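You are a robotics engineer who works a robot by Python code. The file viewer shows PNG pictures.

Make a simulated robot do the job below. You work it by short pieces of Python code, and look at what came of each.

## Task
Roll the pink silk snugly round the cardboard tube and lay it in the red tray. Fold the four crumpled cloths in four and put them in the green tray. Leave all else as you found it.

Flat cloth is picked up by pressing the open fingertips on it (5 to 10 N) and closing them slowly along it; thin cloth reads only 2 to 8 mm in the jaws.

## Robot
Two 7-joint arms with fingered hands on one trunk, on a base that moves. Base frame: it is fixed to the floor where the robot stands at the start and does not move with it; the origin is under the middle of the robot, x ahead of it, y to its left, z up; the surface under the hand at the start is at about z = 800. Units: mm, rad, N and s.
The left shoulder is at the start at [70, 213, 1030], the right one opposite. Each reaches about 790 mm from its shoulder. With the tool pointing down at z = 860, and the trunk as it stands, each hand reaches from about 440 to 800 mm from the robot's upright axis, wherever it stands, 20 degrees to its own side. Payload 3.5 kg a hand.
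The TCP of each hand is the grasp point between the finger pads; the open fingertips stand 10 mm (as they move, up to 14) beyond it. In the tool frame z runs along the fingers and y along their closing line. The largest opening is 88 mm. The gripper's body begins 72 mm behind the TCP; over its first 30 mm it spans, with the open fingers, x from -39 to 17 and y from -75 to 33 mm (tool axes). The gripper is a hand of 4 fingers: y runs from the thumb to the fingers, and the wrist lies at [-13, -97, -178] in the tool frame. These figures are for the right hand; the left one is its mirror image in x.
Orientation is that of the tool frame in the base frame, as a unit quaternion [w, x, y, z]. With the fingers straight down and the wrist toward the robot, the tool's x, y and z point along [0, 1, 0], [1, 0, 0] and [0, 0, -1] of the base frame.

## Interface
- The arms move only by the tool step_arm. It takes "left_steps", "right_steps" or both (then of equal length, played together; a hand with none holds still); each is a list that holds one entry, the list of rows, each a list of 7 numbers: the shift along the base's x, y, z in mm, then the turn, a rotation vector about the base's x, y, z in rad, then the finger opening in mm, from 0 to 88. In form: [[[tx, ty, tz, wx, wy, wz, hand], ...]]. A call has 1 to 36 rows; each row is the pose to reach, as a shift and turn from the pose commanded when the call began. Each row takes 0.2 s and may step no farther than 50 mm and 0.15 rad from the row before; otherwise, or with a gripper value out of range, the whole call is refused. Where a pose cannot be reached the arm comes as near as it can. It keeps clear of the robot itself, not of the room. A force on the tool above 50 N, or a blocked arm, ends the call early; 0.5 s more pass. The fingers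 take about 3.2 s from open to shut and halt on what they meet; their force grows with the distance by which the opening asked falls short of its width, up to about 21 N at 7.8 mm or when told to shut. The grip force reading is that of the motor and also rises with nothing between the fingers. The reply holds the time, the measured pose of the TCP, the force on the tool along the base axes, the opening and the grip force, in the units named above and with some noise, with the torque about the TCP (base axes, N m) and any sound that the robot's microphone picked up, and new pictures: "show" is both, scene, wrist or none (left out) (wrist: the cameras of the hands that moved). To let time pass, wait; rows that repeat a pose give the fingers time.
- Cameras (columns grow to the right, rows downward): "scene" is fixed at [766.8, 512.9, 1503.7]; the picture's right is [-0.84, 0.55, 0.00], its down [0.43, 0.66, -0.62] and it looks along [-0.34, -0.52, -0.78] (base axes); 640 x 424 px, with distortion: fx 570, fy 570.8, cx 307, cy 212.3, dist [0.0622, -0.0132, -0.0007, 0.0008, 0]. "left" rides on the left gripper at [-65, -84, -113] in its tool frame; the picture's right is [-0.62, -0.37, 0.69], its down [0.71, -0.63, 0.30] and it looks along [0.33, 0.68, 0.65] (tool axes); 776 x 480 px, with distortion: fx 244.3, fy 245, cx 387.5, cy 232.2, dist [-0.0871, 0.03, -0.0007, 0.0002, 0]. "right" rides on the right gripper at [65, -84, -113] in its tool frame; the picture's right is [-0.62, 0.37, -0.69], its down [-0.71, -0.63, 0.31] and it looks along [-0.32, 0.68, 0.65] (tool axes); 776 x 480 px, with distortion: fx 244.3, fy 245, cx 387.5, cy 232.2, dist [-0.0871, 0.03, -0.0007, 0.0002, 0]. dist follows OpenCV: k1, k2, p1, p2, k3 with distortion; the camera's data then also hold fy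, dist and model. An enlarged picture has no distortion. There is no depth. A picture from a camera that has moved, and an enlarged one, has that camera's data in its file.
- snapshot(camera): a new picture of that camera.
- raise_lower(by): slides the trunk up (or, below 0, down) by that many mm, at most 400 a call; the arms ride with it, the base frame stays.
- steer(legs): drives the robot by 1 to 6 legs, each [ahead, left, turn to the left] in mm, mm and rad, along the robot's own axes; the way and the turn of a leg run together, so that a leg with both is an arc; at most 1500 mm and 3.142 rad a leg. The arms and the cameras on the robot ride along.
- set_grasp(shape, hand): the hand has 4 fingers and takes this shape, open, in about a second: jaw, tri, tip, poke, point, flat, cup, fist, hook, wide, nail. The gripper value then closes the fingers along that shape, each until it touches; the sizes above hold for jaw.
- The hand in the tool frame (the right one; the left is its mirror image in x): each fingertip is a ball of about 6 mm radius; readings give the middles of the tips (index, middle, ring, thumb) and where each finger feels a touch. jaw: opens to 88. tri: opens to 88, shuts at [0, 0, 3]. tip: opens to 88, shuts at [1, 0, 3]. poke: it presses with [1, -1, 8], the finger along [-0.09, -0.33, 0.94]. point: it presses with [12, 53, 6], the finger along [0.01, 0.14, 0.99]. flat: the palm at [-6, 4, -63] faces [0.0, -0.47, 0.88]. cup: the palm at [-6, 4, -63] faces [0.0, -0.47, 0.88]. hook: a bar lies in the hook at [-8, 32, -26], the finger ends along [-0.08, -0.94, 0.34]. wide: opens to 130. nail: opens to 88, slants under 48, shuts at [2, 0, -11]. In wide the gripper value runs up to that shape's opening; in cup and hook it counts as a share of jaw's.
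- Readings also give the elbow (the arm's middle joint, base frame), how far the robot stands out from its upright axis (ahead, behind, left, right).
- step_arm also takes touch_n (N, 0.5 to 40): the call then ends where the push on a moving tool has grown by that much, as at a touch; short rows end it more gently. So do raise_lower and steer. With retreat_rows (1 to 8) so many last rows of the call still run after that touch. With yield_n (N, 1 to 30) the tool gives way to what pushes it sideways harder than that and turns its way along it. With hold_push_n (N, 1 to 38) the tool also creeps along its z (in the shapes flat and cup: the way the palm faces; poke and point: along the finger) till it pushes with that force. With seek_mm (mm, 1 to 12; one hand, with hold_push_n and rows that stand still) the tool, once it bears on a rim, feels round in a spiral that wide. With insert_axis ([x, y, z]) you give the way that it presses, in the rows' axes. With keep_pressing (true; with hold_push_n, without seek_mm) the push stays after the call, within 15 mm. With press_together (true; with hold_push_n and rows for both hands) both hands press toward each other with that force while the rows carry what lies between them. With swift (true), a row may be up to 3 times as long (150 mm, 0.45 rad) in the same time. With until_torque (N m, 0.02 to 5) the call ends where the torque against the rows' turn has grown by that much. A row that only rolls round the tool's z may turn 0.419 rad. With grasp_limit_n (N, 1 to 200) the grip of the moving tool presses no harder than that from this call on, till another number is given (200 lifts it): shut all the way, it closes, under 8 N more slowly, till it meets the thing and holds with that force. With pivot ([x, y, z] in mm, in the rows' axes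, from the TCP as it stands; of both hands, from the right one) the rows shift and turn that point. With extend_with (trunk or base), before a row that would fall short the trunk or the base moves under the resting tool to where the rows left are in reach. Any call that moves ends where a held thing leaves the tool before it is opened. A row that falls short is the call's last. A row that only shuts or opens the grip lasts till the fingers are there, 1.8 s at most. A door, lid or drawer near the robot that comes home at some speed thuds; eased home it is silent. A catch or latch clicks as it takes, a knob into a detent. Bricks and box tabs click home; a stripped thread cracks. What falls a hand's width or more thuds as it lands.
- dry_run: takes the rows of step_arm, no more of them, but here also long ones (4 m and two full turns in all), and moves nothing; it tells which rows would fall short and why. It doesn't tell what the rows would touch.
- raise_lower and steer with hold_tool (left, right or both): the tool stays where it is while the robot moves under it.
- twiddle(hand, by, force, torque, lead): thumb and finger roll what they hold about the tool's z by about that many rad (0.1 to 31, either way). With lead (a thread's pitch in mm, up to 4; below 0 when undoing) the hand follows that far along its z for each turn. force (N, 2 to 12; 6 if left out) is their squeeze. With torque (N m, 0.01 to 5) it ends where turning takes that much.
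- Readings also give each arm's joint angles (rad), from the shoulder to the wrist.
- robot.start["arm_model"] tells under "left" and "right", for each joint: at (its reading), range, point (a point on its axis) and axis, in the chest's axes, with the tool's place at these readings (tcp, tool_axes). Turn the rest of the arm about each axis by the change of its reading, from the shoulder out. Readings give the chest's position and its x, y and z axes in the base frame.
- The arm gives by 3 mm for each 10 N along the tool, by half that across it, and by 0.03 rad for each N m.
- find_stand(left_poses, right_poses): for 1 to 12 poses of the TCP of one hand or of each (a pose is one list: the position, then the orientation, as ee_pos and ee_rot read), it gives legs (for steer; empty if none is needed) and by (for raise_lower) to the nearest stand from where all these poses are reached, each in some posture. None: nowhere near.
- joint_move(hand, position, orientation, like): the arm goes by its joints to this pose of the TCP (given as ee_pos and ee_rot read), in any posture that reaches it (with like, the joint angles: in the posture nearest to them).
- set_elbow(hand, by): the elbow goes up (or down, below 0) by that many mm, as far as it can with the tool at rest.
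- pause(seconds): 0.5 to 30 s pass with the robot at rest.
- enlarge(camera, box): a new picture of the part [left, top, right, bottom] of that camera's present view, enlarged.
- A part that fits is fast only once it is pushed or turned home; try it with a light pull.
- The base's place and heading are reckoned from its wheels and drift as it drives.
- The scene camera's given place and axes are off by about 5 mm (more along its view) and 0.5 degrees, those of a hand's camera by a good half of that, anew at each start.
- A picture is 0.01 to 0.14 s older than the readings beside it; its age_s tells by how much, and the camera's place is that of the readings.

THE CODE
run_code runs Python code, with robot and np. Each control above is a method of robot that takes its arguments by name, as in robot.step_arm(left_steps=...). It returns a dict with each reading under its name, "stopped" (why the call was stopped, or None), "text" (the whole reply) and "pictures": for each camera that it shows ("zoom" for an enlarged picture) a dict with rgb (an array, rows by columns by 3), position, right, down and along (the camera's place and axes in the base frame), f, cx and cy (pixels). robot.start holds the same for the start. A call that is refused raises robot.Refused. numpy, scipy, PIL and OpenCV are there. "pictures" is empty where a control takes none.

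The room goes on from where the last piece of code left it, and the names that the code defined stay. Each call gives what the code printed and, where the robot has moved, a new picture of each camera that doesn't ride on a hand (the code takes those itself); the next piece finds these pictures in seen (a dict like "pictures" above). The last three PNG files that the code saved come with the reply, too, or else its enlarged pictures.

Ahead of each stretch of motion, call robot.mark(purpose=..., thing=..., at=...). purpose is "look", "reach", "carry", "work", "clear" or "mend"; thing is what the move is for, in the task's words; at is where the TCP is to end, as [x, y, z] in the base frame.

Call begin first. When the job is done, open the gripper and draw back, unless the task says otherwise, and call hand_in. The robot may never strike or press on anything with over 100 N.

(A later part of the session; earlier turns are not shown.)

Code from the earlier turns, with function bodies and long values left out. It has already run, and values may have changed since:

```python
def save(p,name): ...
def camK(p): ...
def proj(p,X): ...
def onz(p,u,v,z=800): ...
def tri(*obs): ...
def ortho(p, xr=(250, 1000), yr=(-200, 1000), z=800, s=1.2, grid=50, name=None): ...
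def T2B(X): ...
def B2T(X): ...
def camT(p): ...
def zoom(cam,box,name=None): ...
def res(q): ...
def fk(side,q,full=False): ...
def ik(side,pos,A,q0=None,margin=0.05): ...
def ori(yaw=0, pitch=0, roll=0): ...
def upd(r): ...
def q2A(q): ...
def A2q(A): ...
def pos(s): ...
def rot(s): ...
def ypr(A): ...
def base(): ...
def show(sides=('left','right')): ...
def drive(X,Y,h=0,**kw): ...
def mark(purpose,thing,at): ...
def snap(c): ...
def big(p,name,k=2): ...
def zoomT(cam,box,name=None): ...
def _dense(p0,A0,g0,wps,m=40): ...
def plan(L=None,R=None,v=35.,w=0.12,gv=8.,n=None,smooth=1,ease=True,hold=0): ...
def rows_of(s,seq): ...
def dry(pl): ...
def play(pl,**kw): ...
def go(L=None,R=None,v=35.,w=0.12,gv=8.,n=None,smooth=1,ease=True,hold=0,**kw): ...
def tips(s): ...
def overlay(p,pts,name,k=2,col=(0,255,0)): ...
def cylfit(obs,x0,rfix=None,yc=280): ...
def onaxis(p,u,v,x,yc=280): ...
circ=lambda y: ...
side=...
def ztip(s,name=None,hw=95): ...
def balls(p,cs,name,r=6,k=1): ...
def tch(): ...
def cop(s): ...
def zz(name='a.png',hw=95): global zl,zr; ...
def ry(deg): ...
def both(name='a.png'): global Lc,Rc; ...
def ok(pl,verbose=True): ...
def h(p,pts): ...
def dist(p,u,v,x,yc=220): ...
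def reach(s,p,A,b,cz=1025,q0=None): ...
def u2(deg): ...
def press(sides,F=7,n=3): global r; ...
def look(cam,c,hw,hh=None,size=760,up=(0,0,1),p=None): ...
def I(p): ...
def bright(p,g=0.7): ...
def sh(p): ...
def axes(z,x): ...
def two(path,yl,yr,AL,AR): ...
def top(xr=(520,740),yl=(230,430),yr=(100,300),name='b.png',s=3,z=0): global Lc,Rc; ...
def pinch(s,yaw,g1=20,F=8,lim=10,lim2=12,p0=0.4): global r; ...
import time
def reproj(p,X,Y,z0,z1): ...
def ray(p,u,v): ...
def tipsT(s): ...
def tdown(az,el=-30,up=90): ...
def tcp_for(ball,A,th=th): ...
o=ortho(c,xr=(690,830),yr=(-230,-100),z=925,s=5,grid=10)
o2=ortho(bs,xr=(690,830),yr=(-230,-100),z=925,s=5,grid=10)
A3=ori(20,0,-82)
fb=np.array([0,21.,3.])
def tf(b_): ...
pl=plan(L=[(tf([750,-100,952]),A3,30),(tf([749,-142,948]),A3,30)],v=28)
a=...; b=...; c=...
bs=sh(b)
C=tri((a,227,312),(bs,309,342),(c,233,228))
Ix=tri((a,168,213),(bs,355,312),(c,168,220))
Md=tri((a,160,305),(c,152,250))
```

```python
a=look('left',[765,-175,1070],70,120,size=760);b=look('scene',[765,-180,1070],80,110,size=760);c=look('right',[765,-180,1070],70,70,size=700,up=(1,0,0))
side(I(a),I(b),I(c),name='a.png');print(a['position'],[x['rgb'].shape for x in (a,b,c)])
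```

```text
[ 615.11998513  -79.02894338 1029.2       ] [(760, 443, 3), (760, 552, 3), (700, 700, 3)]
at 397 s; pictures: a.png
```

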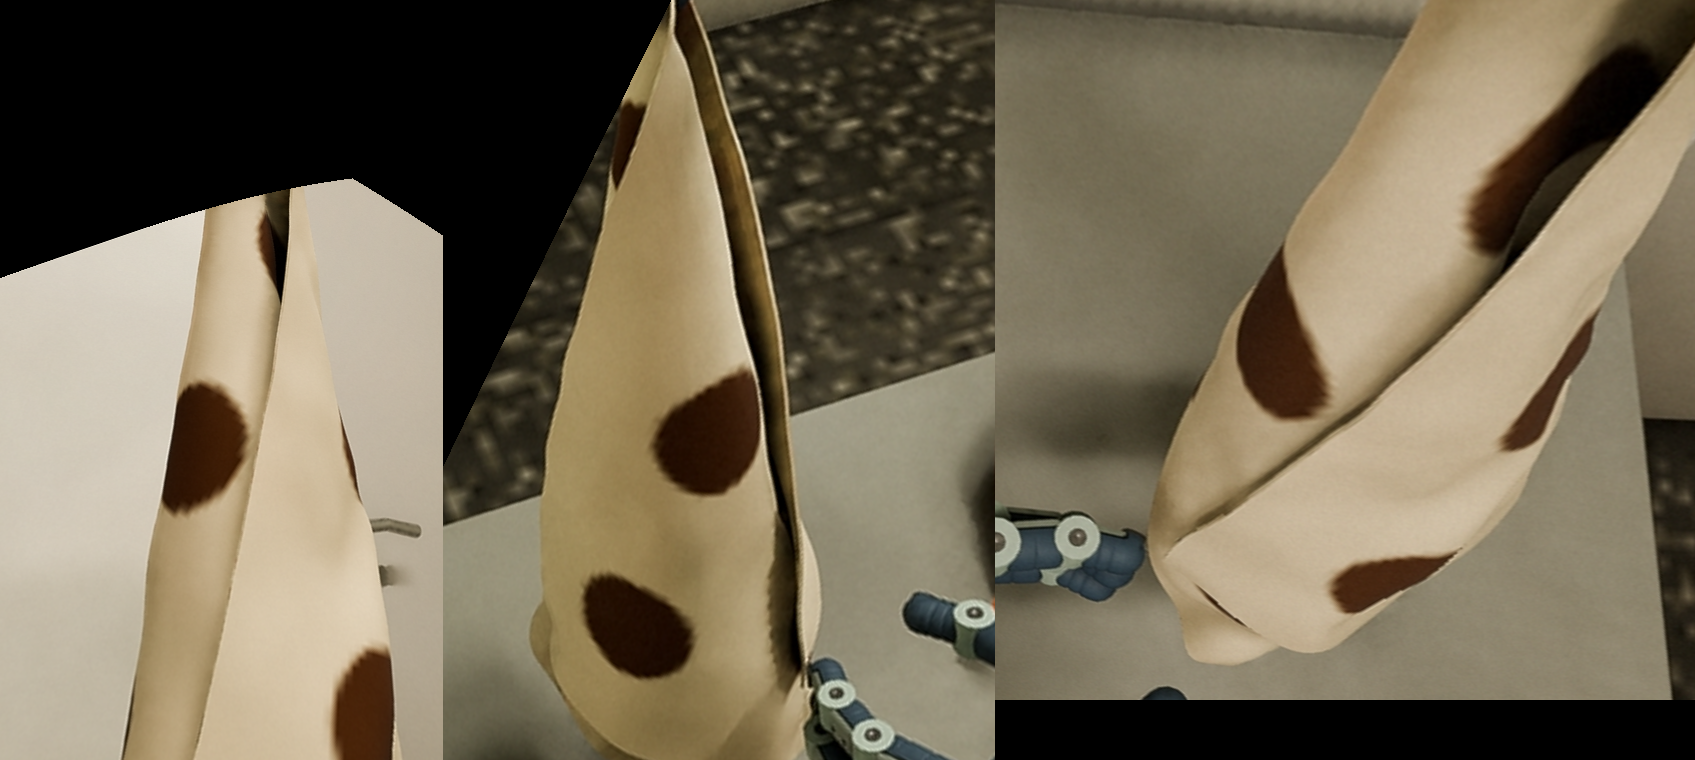

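```python
def curve(p1,pts1,p2,pts2):
    pts2=np.array(pts2,float);t=np.linspace(0,len(pts2)-1,200);D=np.array([np.interp(t,np.arange(len(pts2)),pts2[:,j]) for j in (0,1)]).T
    out=[]
    for u,v in pts1:
        c_=[tri((p1,u,v),(p2,*d)) for d in D];i=int(np.argmin([x[1][0] for x in c_]));out.append(np.r_[c_[i][0],c_[i][1][0]])
    return np.array(out)
bs=sh(b)
ea=[(290,195),(286,260),(280,305),(262,400),(250,480),(232,580),(212,680),(198,755)]
eb=[(x-443,y) for x,y in [(707,40),(738,145),(755,220),(772,290),(784,370),(788,450),(798,530),(801,620),(805,685)]]
ec=[(x-995,y) for x,y in [(1690,52),(1620,135),(1560,205),(1490,290),(1400,375),(1320,440),(1230,510),(1168,555)]]
E=curve(a,ea,bs,eb);print(E)
print(curve(bs,eb,c,ec))
print('dot on lobe',tri((a,205,448),(bs,707-443,432)),tri((a,246,440),(c,1327-995,392)))
for z in (1130,1090,1060,1020):
    pass
```

```text
[[ 759.1 -200.3 1139.8    0. ]
 [ 755.4 -194.7 1112.     0.1]
 [ 753.2 -189.8 1094.4    0. ]
 [ 751.9 -180.9 1062.     0.2]
 [ 752.2 -176.6 1038.3    0. ]
 [ 751.5 -169.6 1011.4    0.1]
 [ 752.1 -163.9  987.5    0. ]
 [ 752.7 -160.1  970.8    0.1]]
[[ 765.4 -207.6 1174.3    0.2]
 [ 759.6 -200.1 1142.4    0.1]
 [ 756.4 -195.5 1117.6    0.2]
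 [ 753.5 -188.7 1094.8    0. ]
 [ 752.2 -181.6 1067.6    0.1]
 [ 752.8 -175.3 1038.     0.1]
 [ 751.9 -167.  1007.7    0. ]
 [ 753.2 -159.   970.1    0.1]
 [ 753.6 -152.   941.9    0.1]]
dot on lobe (array([ 778. , -178.6, 1051.1]), [1.9, 1.9]) (array([ 762. , -180.3, 1051.2]), [1.5, 1.5])
at 397 s; pictures: none, as the robot has not moved
```

```python
A3=ori(30,0,-85);fb=np.array([0,18.,3.])
mark('reach','cream cloth',tf([764,-207,1120]))
pl=plan(L=[(tf([750,-138,1000]),ori(24,0,-83),26),(tf([760,-158,1095]),A3,24),(tf([764,-180,1120]),A3,24),(tf([764,-207,1120]),A3,24)],v=22)
if ok(pl):
    r=play(pl);show(['left'])
    a=look('left',[758,-198,1115],45,40,size=620);b=look('scene',[758,-198,1115],50,45,size=620);c=look('right',[758,-198,1115],50,45,size=620,up=(1,0,0))
    side(I(a),I(b),I(c),name='a.png');print(tipsT('left').round(0))
```

```text
t 400.2 stopped: None base [189.029 -86.756  -0.006] chest z 1023.0
  left [ 746.8 -213.1 1120.2] [ 30.   -0.1 -85. ] F [ 1.3  0.7 -0.9] w 24.5 g 0.0 q [1.62 0.19 2.07 1.8  1.02 1.13 0.49]
[[ 765. -207. 1125.]
 [ 765. -206. 1111.]
 [ 762. -201. 1097.]
 [ 732. -225. 1120.]]
at 404 s; pictures: scene, a.png
```

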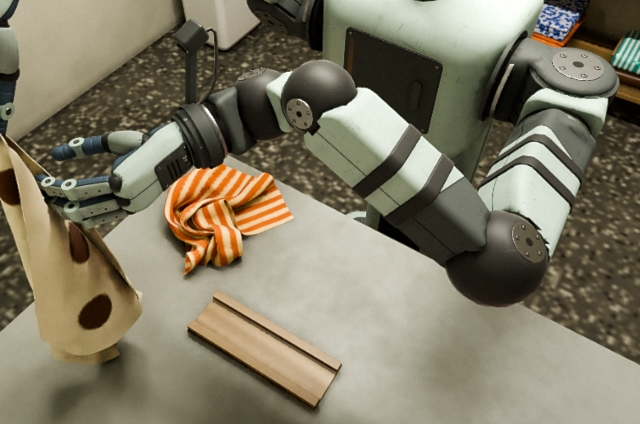

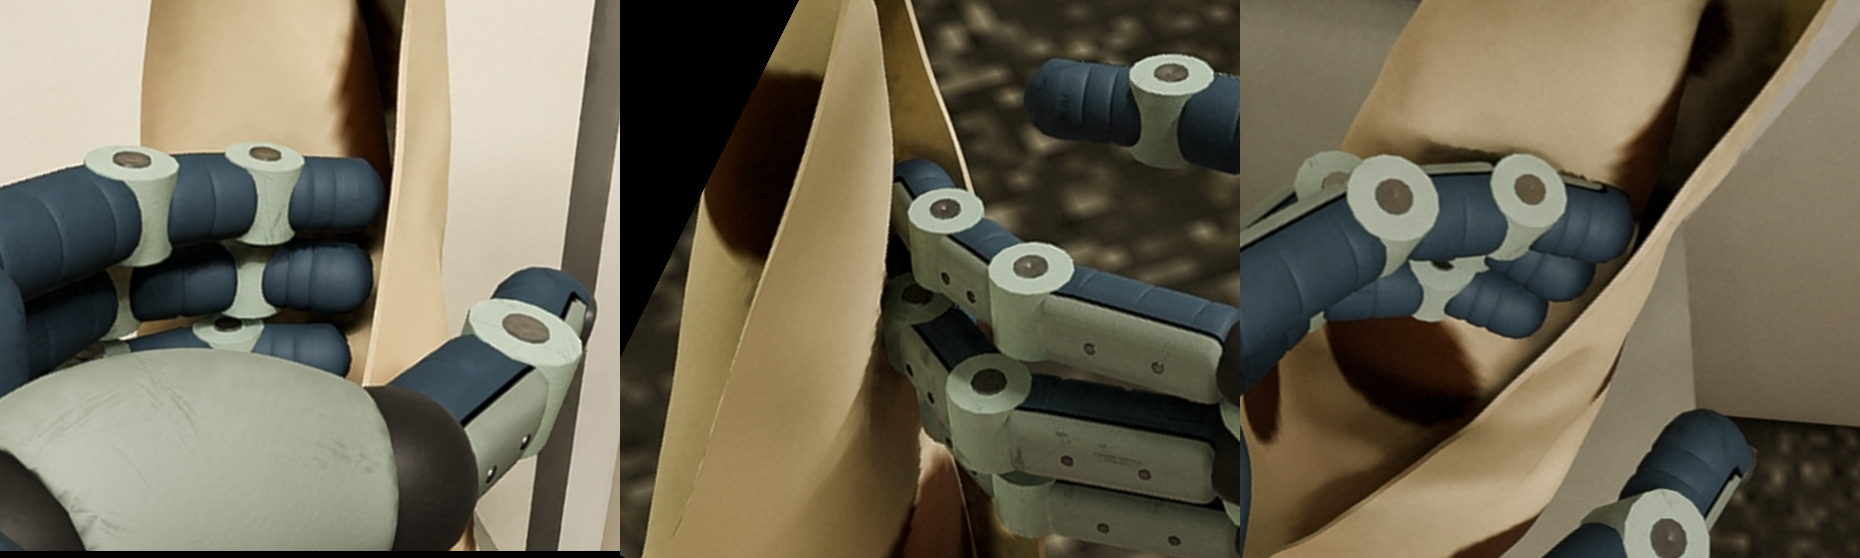

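```python
bs=sh(b)
ea=[(407,10),(402,100),(392,190),(380,280),(368,380)]
eb=[(x-620,y) for x,y in [(907,0),(925,80),(955,140),(972,195),(985,260)]]
ec=[(x-1240,y) for x,y in [(1830,0),(1780,70),(1720,140),(1660,220),(1605,280),(1540,350),(1480,415),(1400,465),(1340,515)]]
print(curve(a,ea,c,ec));print('index',tri((a,350,192),(c,360,222),(bs,300,190)),'middle',tri((a,338,277),(c,320,272)),'ring',tri((a,318,352),(c,275,305)),'thumb',tri((a,548,305),(c,465,455),(bs,440,98)))
print(a['position'])
side(ortho(c,xr=(700,830),yr=(-270,-150),z=1120,s=5,grid=10),I(look('scene',[770,-200,1000],130,190,size=650)),I(look('right',[770,-200,980],110,110,size=650,up=(1,0,0))),name='a.png')
```

```text
[[ 769.3 -215.2 1149.6    0. ]
 [ 767.9 -214.4 1136.7    0. ]
 [ 765.  -212.5 1123.7    0. ]
 [ 763.5 -210.7 1109.3    0.1]
 [ 762.5 -209.  1091.6    0.1]]
index (array([ 763.6, -205.3, 1126.6]), [1.5, 2.4, 3.1]) middle (array([ 760.7, -201.8, 1112.4]), [1.2, 1.2]) ring (array([ 759.2, -197.8, 1100.5]), [1.7, 1.7]) thumb (array([ 730.6, -222.4, 1122.4]), [0.6, 2.8, 3.1])
[ 621.65922274 -162.41262507 1195.4       ]
at 404 s; pictures: a.png
```

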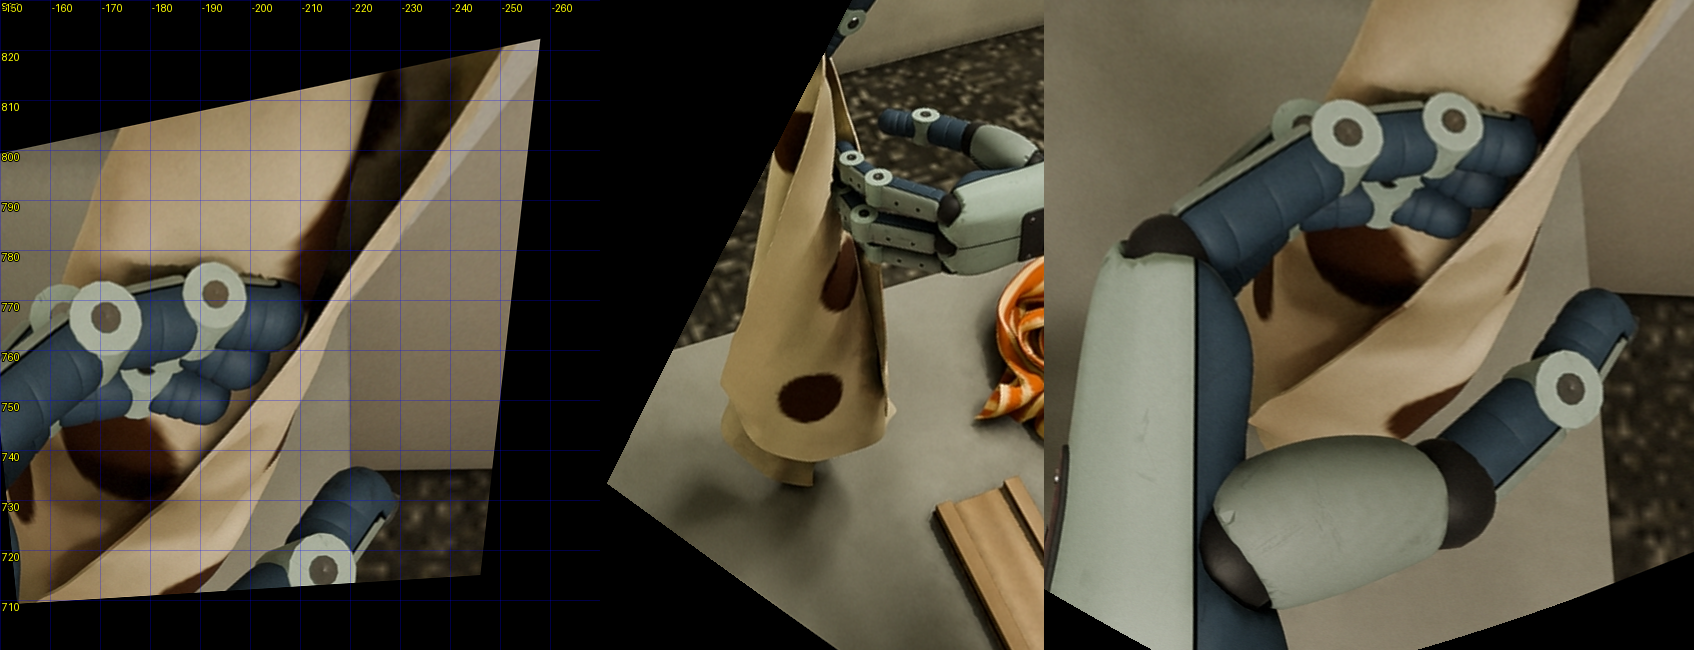

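```python
mark('work','cream cloth',[778,-200,1203])
pl=plan(R=[([778,-199,1203],ori(-50,8),0)],L=[(tf([771,-210,1120]),A3,24)],v=20,w=0.09)
if ok(pl):
    r=play(pl);show()
    a=look('left',[762,-200,1115],45,40,size=620);b=look('scene',[762,-200,1115],50,45,size=620);c=look('right',[762,-200,1115],50,45,size=620,up=(1,0,0))
    side(I(a),I(b),I(c),name='a.png');print(tipsT('left').round(0))
```

```text
right hand would fall short: row 7, 8, 9, 10, 11, 12 (row 7: the arm would meet the robot's body; short by 0.0 mm and 0.105 rad; another posture of the arm reaches the last pose; with extend_with the robot looks for a place from which the rows are in reach)
at 404 s; pictures: scene
```

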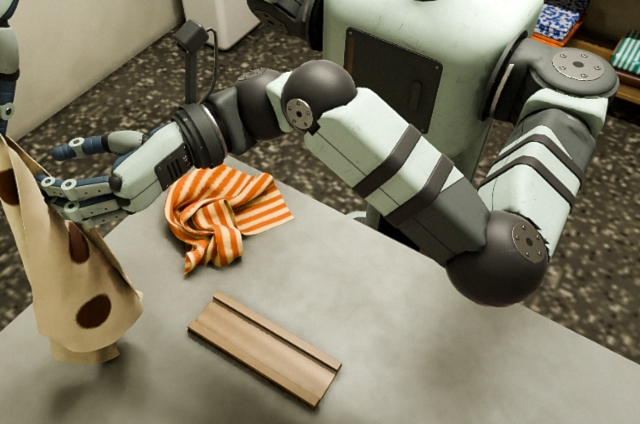

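```python
for y,p,ro in ((-50,-10,20),(-50,0,30),(-50,-15,35),(-40,0,20),(-50,-20,10)):
    pl=plan(R=[([778,-199,1203],ori(y,p,ro),0)],L=[(tf([771,-210,1120]),A3,24)],v=20,w=0.09)
    A_=ori(y,p,ro);print(y,p,ro,ok(pl,False),'cam',(np.array([778,-199,1203])+A_@[65,-84,-113]).round(0),'wrist',(np.array([778,-199,1203])+A_@[-13,-97,-178]).round(0))
print('left wrist',pos('left')+rot('left')@[13,-97,-178])
```

```text
-50 -10 20 True cam [ 756. -138. 1344.] wrist [ 679. -194. 1380.]
-50 0 30 True cam [ 724. -135. 1333.] wrist [ 639. -189. 1351.]
-50 -15 35 True cam [ 739. -170. 1350.] wrist [ 654. -227. 1362.]
-40 0 20 True cam [ 728. -128. 1331.] wrist [ 657. -193. 1366.]
-50 -20 10 False cam [ 788. -142. 1347.] wrist [ 724. -203. 1399.]
left wrist [ 573.54602577 -107.10901833 1122.99333944]
at 404 s; pictures: scene
```

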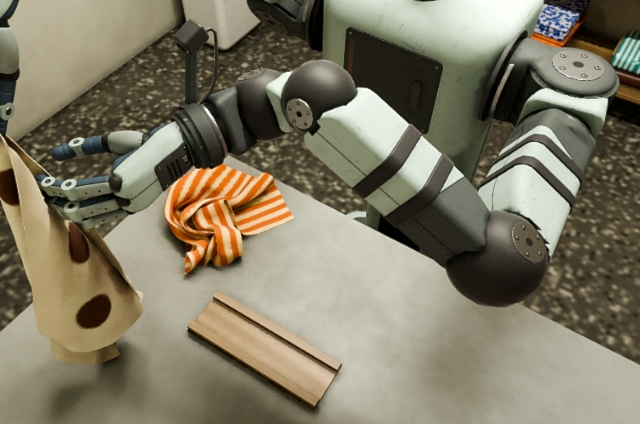

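```python
A0=rot('right')
pl=plan(R=[([779,-200,1201],ori(-5,6,4),0),([776,-200,1202],ori(-28,-2,12),0),([772,-202,1203],ori(-50,-10,20),0)],L=[(tf([775,-209,1120]),A3,24),(tf([777,-211,1120]),A3,24),(tf([778,-212,1120]),A3,24)],v=6,w=0.09)
if ok(pl):
    r=play(pl);show()
    a=look('left',[768,-200,1115],45,40,size=620);b=look('scene',[768,-200,1115],50,45,size=620);c=look('right',[768,-200,1115],50,45,size=620,up=(1,0,0))
    side(I(a),I(b),I(c),name='a.png');print(tipsT('left').round(0))
```

```text
t 407.7 stopped: None base [189.029 -86.756  -0.006] chest z 1023.0
  left [ 760.5 -218.5 1120.3] [ 30.   -0.1 -85.1] F [ 1.4  0.6 -0.9] w 24.5 g 0.1 q [1.65 0.19 2.01 1.74 0.89 1.09 0.42]
  right [ 771.6 -201.5 1204. ] [-49.9 -10.   20.1] F [ 0.2  0.  -0.6] w 3.2 g 12.3 q [ 2.59 -0.29  0.1   0.6   0.96 -1.41  0.31]
[[ 779. -213. 1125.]
 [ 778. -211. 1111.]
 [ 776. -206. 1097.]
 [ 745. -231. 1120.]]
at 409 s; pictures: scene, a.png
```

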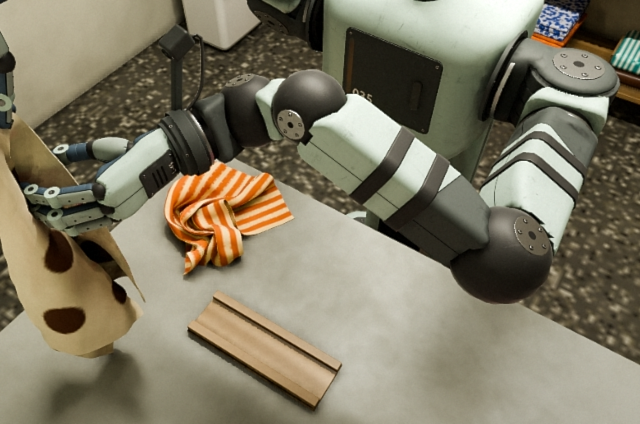

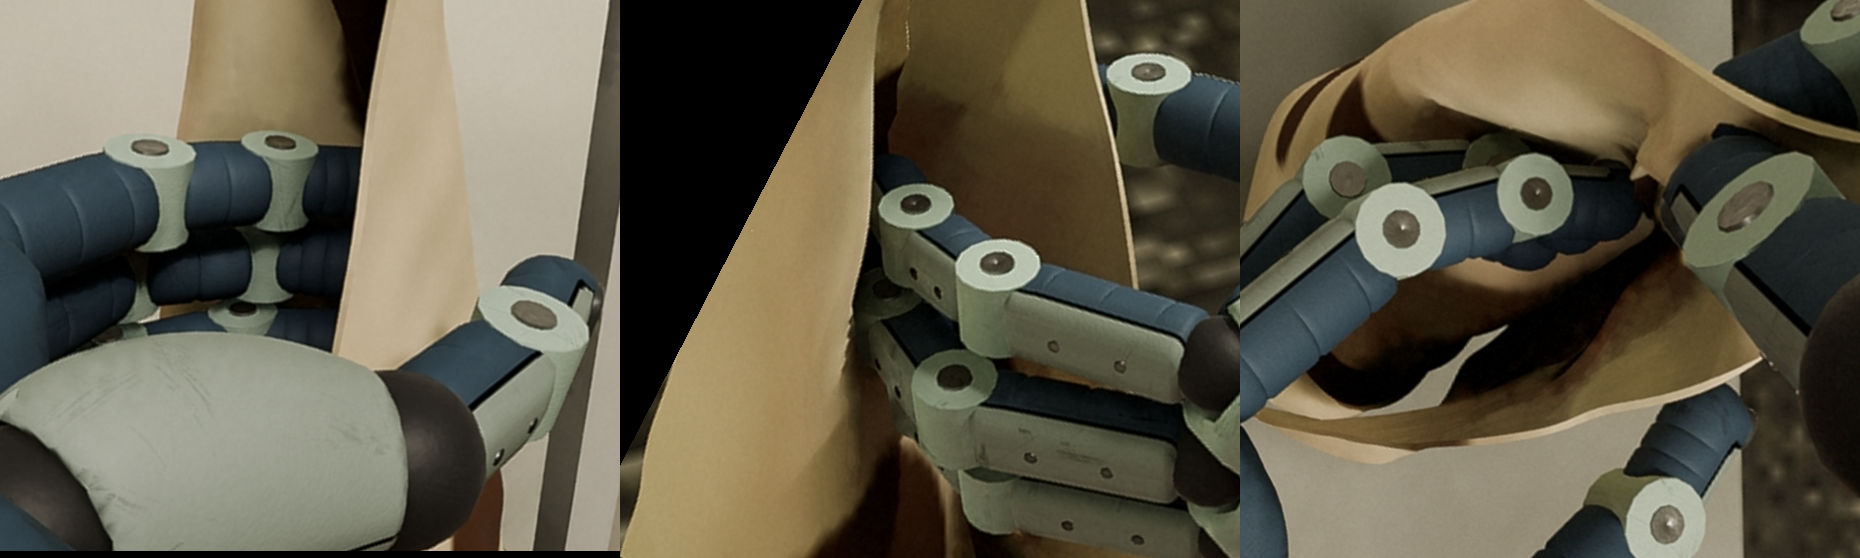

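```python
b=look('scene',[755,-180,1000],90,130,size=760);c=look('right',[755,-180,1000],80,80,size=760,up=(1,0,0));a=look('left',[755,-180,1000],70,110,size=500)
side(I(b),I(c),I(a),name='a.png');print(b['rgb'].shape,c['position'])
```

```text
(760, 526, 3) [ 750.70964412 -140.16832821 1345.        ]
at 409 s; pictures: a.png
```

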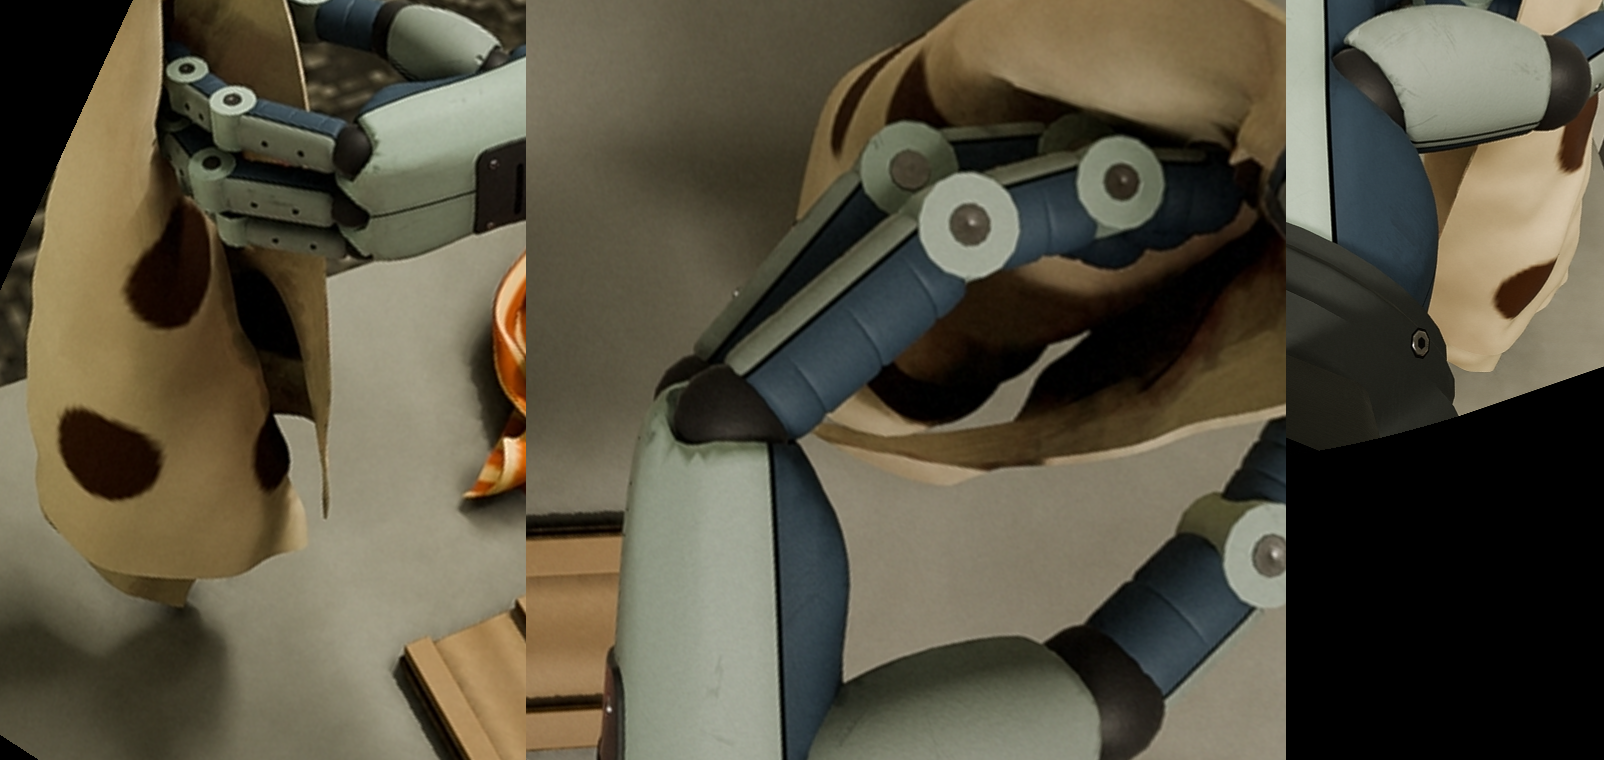

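```python
bs=sh(b)
ec=[(x-526,y) for x,y in [(1285,410),(1200,428),(1150,447),(1080,460),(1000,468),(930,458),(860,447),(812,432)]]
eb=[(295,20),(305,100),(324,260),(329,350),(329,430),(326,518)]
print(curve(bs,eb,c,ec));print(tri((bs,326,518),(c,812-526,432)))
ea=[(x-1286,y) for x,y in [(1520,10),(1475,148),(1455,200),(1438,245)]]
print(curve(a,ea,c,ec))
```

```text
[[ 746.1 -196.9 1145.     0. ]
 [ 742.8 -195.7 1113.3    0. ]
 [ 739.2 -186.  1049.     0. ]
 [ 739.8 -178.1 1011.2    0. ]
 [ 739.6 -175.7  967.8    0. ]
 [ 739.3 -175.2  910.9    0. ]]
(array([ 743.5, -164.8,  928. ]), [0.9, 0.9])
[[ 743.6 -196.4 1121.6    0.1]
 [ 739.8 -187.3 1080.4    0. ]
 [ 739.9 -181.8 1055.8    0. ]
 [ 740.5 -175.8 1027.8    0. ]]
at 409 s; pictures: none, as the robot has not moved
```

```python
mark('reach','cream cloth',tf([754,-192,965]))
pl=plan(L=[(tf([762,-210,1075]),A3,24),(tf([755,-203,1015]),A3,24),(tf([753,-195,975]),A3,24)],v=18)
if ok(pl):
    r=play(pl);show(['left'])
    a=look('left',[745,-185,955],50,50,size=620);b=look('scene',[745,-185,955],55,55,size=620);c=look('right',[745,-185,955],55,55,size=620,up=(1,0,0))
    side(I(a),I(b),I(c),name='a.png');print(tipsT('left').round(0))
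```

```text
t 412.1 stopped: None base [189.029 -86.756  -0.006] chest z 1023.0
  left [ 736.3 -202.   974.7] [ 30.    0.3 -85.1] F [ 1.4  0.6 -0.9] w 24.5 g 0.0 q [1.79 0.3  1.25 1.98 0.15 1.23 0.41]
[[ 755. -196.  980.]
 [ 754. -195.  966.]
 [ 752. -190.  952.]
 [ 721. -214.  975.]]
at 412 s; pictures: scene, a.png
```

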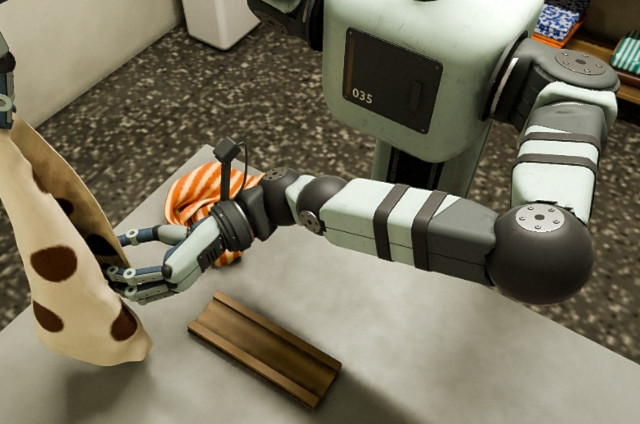

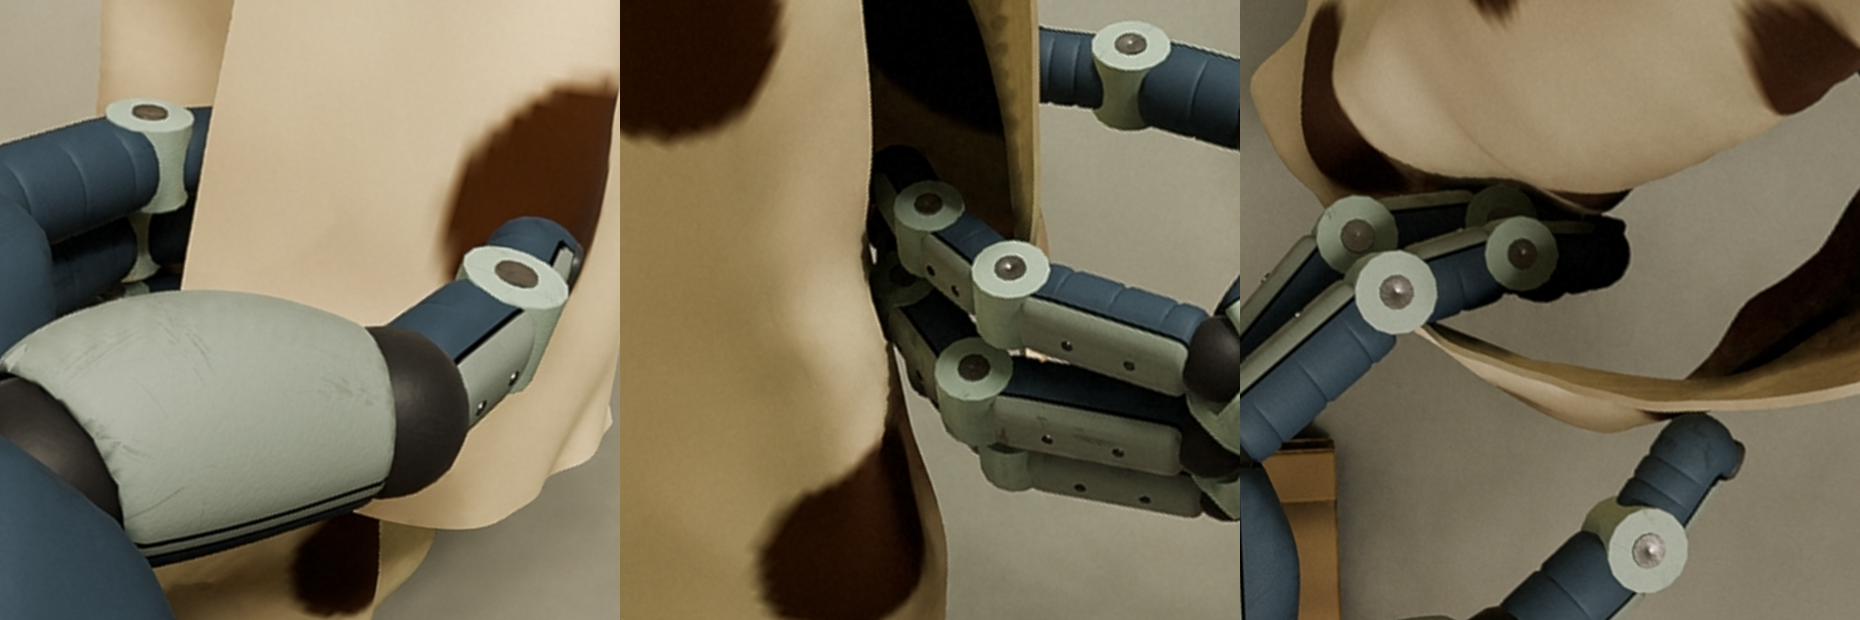

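```python
ec=[(x-1240,y) for x,y in [(1860,395),(1780,410),(1700,410),(1630,405),(1560,388),(1490,362),(1420,325)]]
print(curve(a,[(235,5),(210,120),(183,288)],c,ec))
low=[(x-1240,y) for x,y in [(1420,325),(1480,372),(1540,412),(1600,432),(1650,420)]]
print(curve(a,[(355,515),(440,528),(510,515)],c,low))
for z in (925,930,935,940): print(onz(c,180,325,z).round(1))
```

```text
[[ 736.4 -173.4 1008.2    0.1]
 [ 738.  -169.6  992.6    0. ]
 [ 740.9 -164.6  965.1    0.1]]
[[ 724.8 -187.4  928.     0. ]
 [ 721.8 -201.   924.7    0. ]
 [ 722.4 -210.5  924.5    2.8]]
[ 741.8 -163.6  925. ]
[ 741.9 -163.3  930. ]
[ 742.  -163.1  935. ]
[ 742.1 -162.8  940. ]
at 412 s; pictures: none, as the robot has not moved
```

```python
A3=ori(12,0,-85)
r=go(L=[([737,-174,948],A3,24)],v=12,w=0.08);show(['left'])
a=look('left',[740,-172,945],45,45,size=620);b=look('scene',[740,-172,945],55,55,size=620);c=look('right',[740,-172,945],50,50,size=620,up=(1,0,0))
side(I(a),I(b),I(c),name='a.png');print(tipsT('left').round(0))
```

```text
t 414.0 stopped: None base [189.029 -86.756  -0.006] chest z 1023.0
  left [ 737.  -173.2  948.8] [ 12.1  -0.1 -85.1] F [ 1.2  0.6 -1. ] w 24.5 g 0.0 q [ 2.    0.34  0.71  1.95 -0.56  0.76  0.2 ]
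[[ 756. -173.  953.]
 [ 756. -172.  940.]
 [ 755. -166.  926.]
 [ 719. -180.  949.]]
at 415 s; pictures: scene, a.png
```

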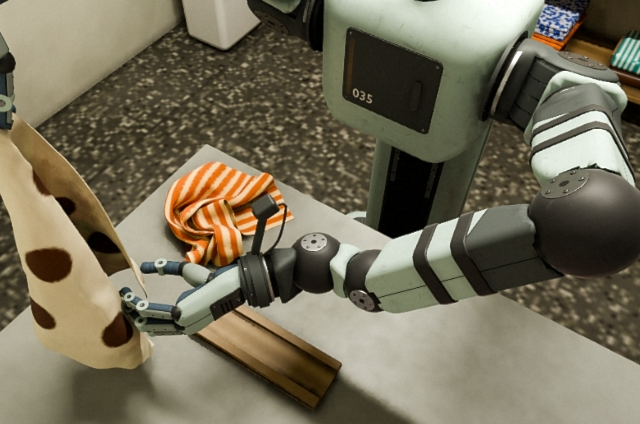

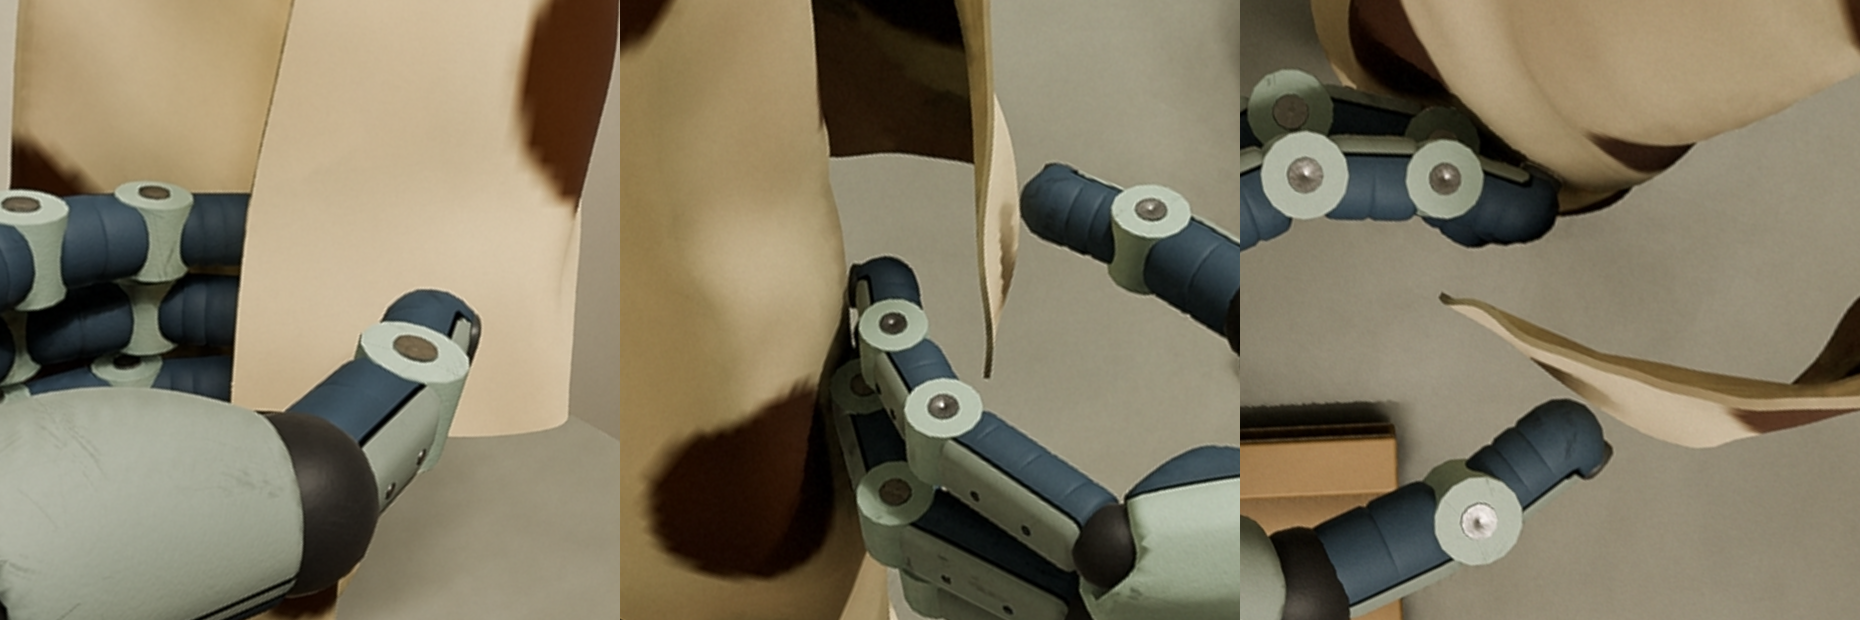

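```python
r=go(L=[(None,None,0)],gv=6,ease=False,hold=1,grasp_limit_n=12);show(['left'])
for yR,ro in ((-100,25),(-90,35),(-100,40)):
    L_=[([712,-140,975],ori(8,0,-75),0),([700,-50,1055],ori(3,3,-50),0),([705,22,1130],ori(0,5,-25),0)]
    R_=[([760,-205,1195],ori(-62,-8,24),0),([735,-210,1165],ori(-80,-5,ro),0),([712,-208,1130],ori(yR,0,ro),0)]
    pl=plan(L=L_,R=R_,v=25,w=0.12)
    print([round(float(np.linalg.norm(l[0]-q[0]))) for l,q in zip(pl['left'],pl['right'])],ok(pl))
```

```text
t 417.4 stopped: None base [189.029 -86.756  -0.006] chest z 1023.0
  left [ 736.9 -173.3  948.6] [ 12.1  -0.1 -85. ] F [ 1.4  0.6 -0.8] w 6.8 g 12.3 q [ 2.    0.34  0.71  1.95 -0.56  0.76  0.2 ]
right hand would fall short: row 5, 6, 7, 8, 9, 10, 11, 12, 13 (row 5: the arm would meet the robot's body; short by 7.0 mm and 0.07 rad; no clear posture reaches the last pose from here; it does with the base 0.0 mm ahead and 100.0 to the left; it does with the tool turned by [0.227, 0.052, 0.105] rad about the base axes; with extend_with the robot looks for a place from which the rows are in reach)
[252, 240, 228, 215, 205, 199, 196, 196, 198, 204, 214, 225, 230] False
[252, 240, 228, 215, 205, 199, 196, 196, 198, 204, 214, 225, 230] True
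right hand would fall short: row 11, 12, 13 (row 11: the arm would meet the robot's body; short by 4.0 mm and 0.035 rad; no clear posture reaches the last pose from here; it does with the base 0.0 mm ahead and 100.0 to the left; it does with the tool turned by [0.192, 0.052, 0.175] rad about the base axes; with extend_with the robot looks for a place from which the rows are in reach)
[252, 240, 228, 215, 205, 199, 196, 196, 198, 204, 214, 225, 230] False
at 418 s; pictures: scene
```

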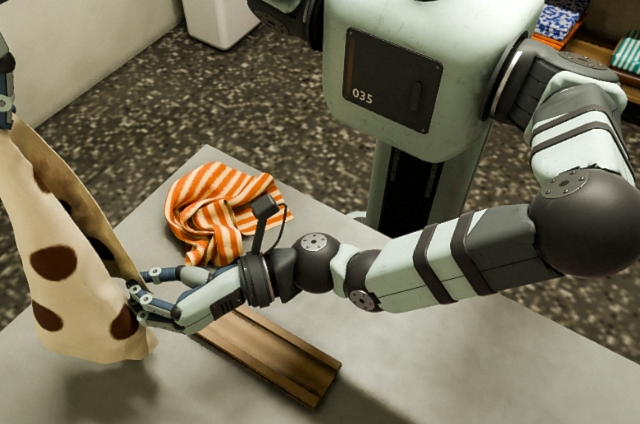

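```python
L_=[([712,-140,975],ori(8,0,-75),0),([700,-55,1055],ori(3,3,-50),0),([705,8,1130],ori(0,5,-25),0)]
R_=[([760,-208,1195],ori(-62,-8,24),0),([735,-220,1165],ori(-80,-5,32),0),([712,-230,1130],ori(-92,0,32),0)]
pl=plan(L=L_,R=R_,v=25,w=0.12)
if ok(pl):
    mark('work','cream cloth',[705,8,1130])
    r=play(pl);show();time.sleep(.5)
    both('a.png');side(I(look('scene',[710,-110,990],200,180,size=800)),I(ztip('left',hw=50)),name='b.png')
```

```text
t 421.1 stopped: None base [189.029 -86.756  -0.006] chest z 1022.6
  left [ 705.6    7.9 1129.3] [ -0.1   5.  -25.3] F [ 0.7  0.8 -0.6] w 6.7 g 12.3 q [ 2.92  0.48  0.7   1.75  0.55 -0.49  0.04]
  right [ 712.2 -228.9 1129.4] [-92.3   0.1  31.8] F [ 0.5  0.2 -0.2] w 3.2 g 12.2 q [ 2.83 -0.33  0.49  1.32  1.36 -0.85  1.07]
at 423 s; pictures: scene, a.png, b.png
```

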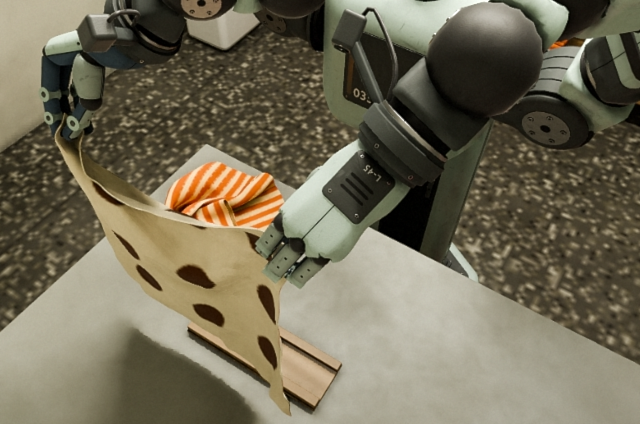

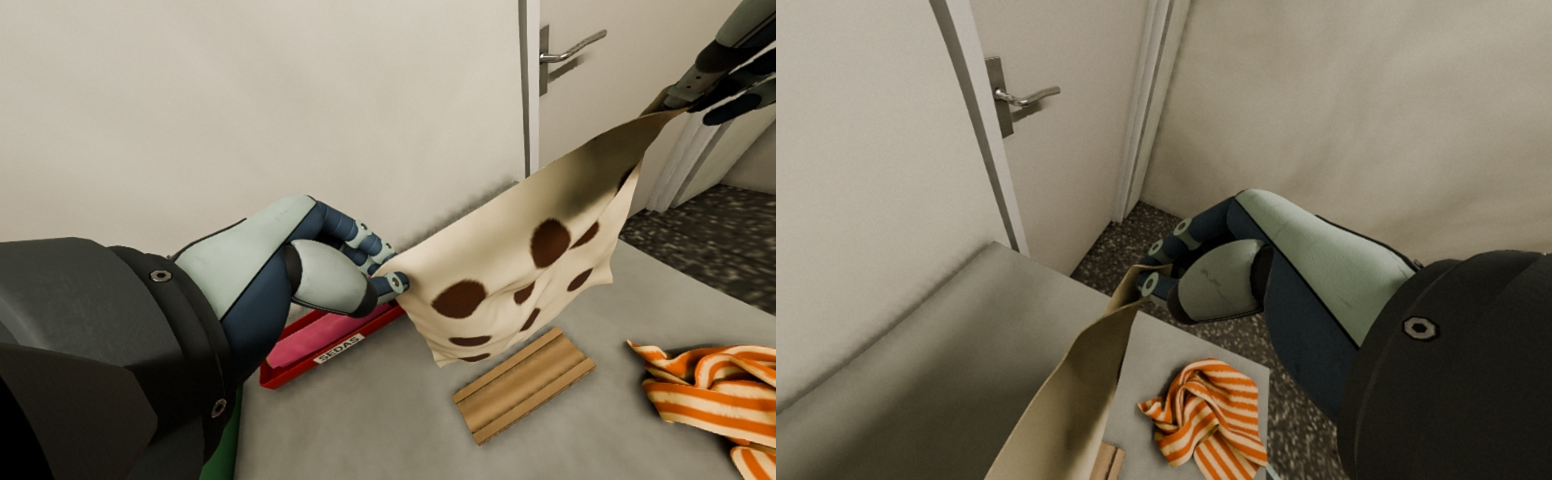

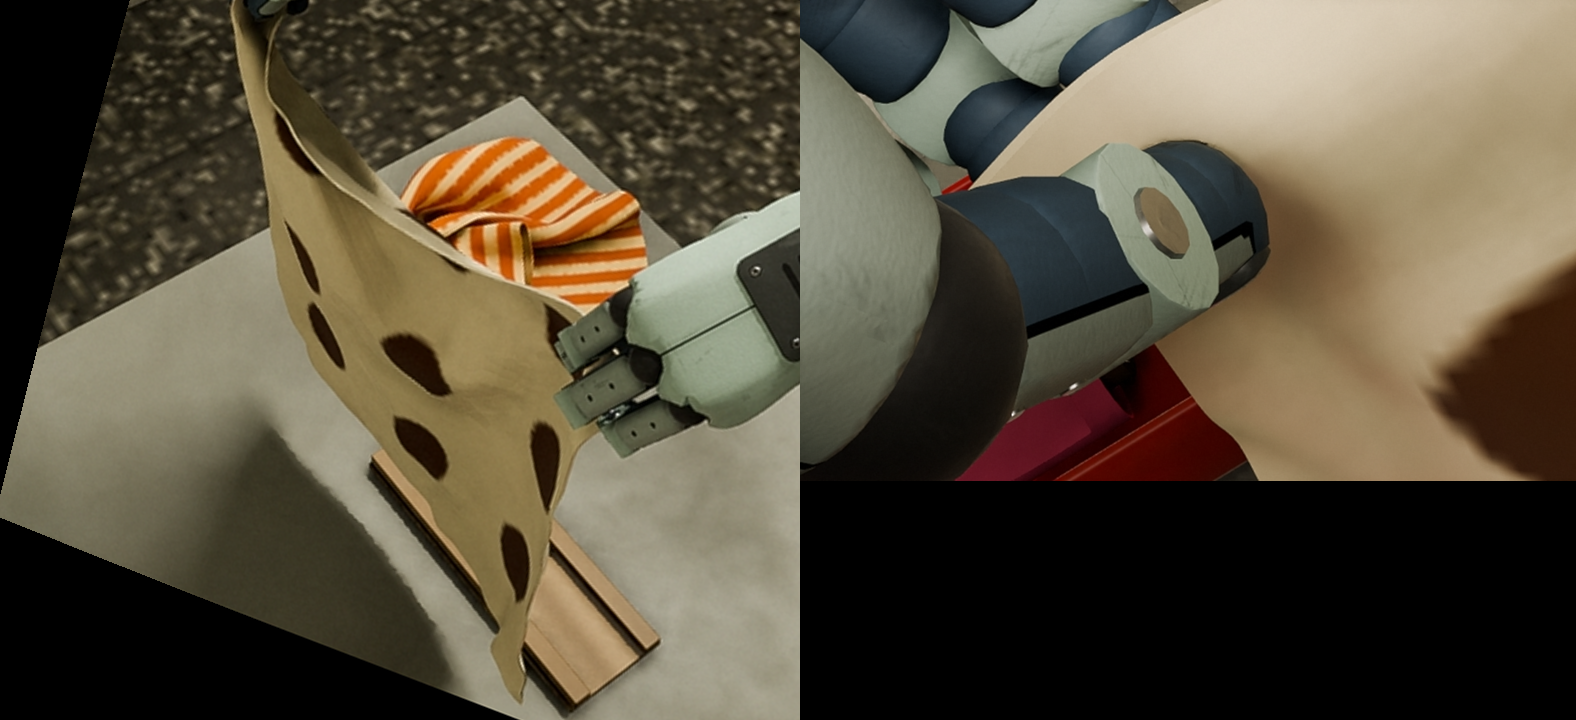

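```python
S=sh(snap('scene'));Lc=snap('left')
print('bottom left',tri((Lc,441,367),(S,289,416)))
mark('carry','cream cloth',[690,395,1130])
r=drive(175,300,0);show()
AL=ori(0,8,-20)
yl,yr=400,150
for yR in (-92,-80):
    L_=[([650,yl-2,1105],AL,0),([650,yl,1070],AL,0),([695,yl,1030],AL,0),([775,yl,975],ori(0,10,-20),0),([858,yl,915],ori(0,12,-20),0)]
    R_=[([640,yr+2,1105],ori(yR,0,25),0),([640,yr,1070],ori(yR,0,25),0),([690,yr,1030],ori(yR,0,25),0),([772,yr,975],ori(yR+8,0,30),0),([858,yr,915],ori(yR+12,0,35),0)]
    pl=plan(L=L_,R=R_,v=28,w=0.1);print(yR,ok(pl))
```

```text
bottom left (array([736.8,  33.2, 852.9]), [5.1, 5.1])
t 426.0 stopped: None base [175.708 293.91    0.005] chest z 1022.8
  left [ 689.2  396.9 1129. ] [  0.5   4.9 -24.9] F [ 1.1  0.4 -0.5] w 6.7 g 12.4 q [ 2.92  0.47  0.7   1.75  0.55 -0.49  0.05]
  right [ 698.5  160.6 1129.2] [-91.6  -0.1  31.8] F [ 0.2 -0.2 -0.3] w 3.2 g 11.5 q [ 2.84 -0.32  0.49  1.32  1.36 -0.85  1.07]
-92 True
-80 True
at 427 s; pictures: scene
```

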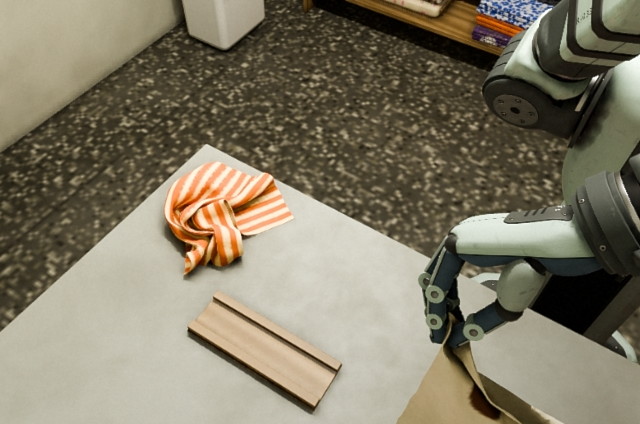

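```python
yR=-88
L_=[([612,yl-2,1108],AL,0),([603,yl,1075],AL,0),([660,yl,1035],AL,0),([755,yl,978],ori(0,10,-20),0),([850,yl,915],ori(0,12,-20),0)]
R_=[([606,yr+2,1108],ori(yR,0,25),0),([596,yr,1075],ori(yR,0,22),0),([656,yr,1035],ori(yR,0,22),0),([753,yr,978],ori(yR+8,0,28),0),([850,yr,916],ori(yR+12,0,32),0)]
pl=plan(L=L_,R=R_,v=27,w=0.1)
if ok(pl):
    mark('work','cream cloth',[850,yl,915])
    r=play(pl);show()
    both('a.png')
```

```text
right hand would fall short: row 4, 5 (row 4: joint 1, 5 at its end (1 is at the shoulder); short by 22.0 mm and 0.035 rad; another posture of the arm reaches the last pose; with extend_with the robot looks for a place from which the rows are in reach)
at 427 s; pictures: scene
```

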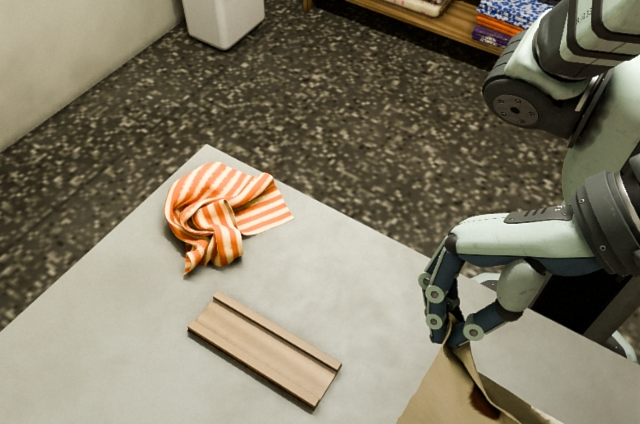

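```python
best=None
for yR,ro,x0 in ((-80,15,600),(-72,20,600),(-80,20,615),(-70,10,600),(-88,22,625)):
    L_=[([x0+14,yl-2,1108],AL,0),([x0+6,yl,1075],AL,0),([x0+62,yl,1035],AL,0),([757,yl,978],ori(0,10,-20),0),([850,yl,915],ori(0,12,-20),0)]
    R_=[([x0+10,yr+2,1108],ori(yR,0,ro),0),([x0,yr,1075],ori(yR,0,ro),0),([x0+58,yr,1035],ori(yR,0,ro),0),([755,yr,978],ori(-78,0,28),0),([850,yr,916],ori(-76,0,32),0)]
    pl_=plan(L=L_,R=R_,v=27,w=0.1);g=ok(pl_,False);print(yR,ro,x0,g)
    if g and best is None: best=pl_
if best:
    mark('work','cream cloth',[850,yl,915])
    r=play(best);show()
    both('a.png')
```

```text
-80 15 600 False
-72 20 600 False
-80 20 615 True
-70 10 600 True
-88 22 625 True
t 431.5 stopped: None base [175.641 294.264   0.005] chest z 1022.5
  left [849.6 402.7 914.4] [  0.1  12.1 -20.4] F [ 0.4  0.7 -0.4] w 5.6 g 12.2 q [ 2.14  0.45  0.86  1.46  0.45  0.05 -0.36]
  right [849.4 152.2 916.2] [-76.1  -0.   31.9] F [ 0.3  0.1 -0.1] w 3.2 g 12.0 q [ 2.25 -0.19  0.43  1.22  0.99 -0.28  1.22]
at 432 s; pictures: scene, a.png
```

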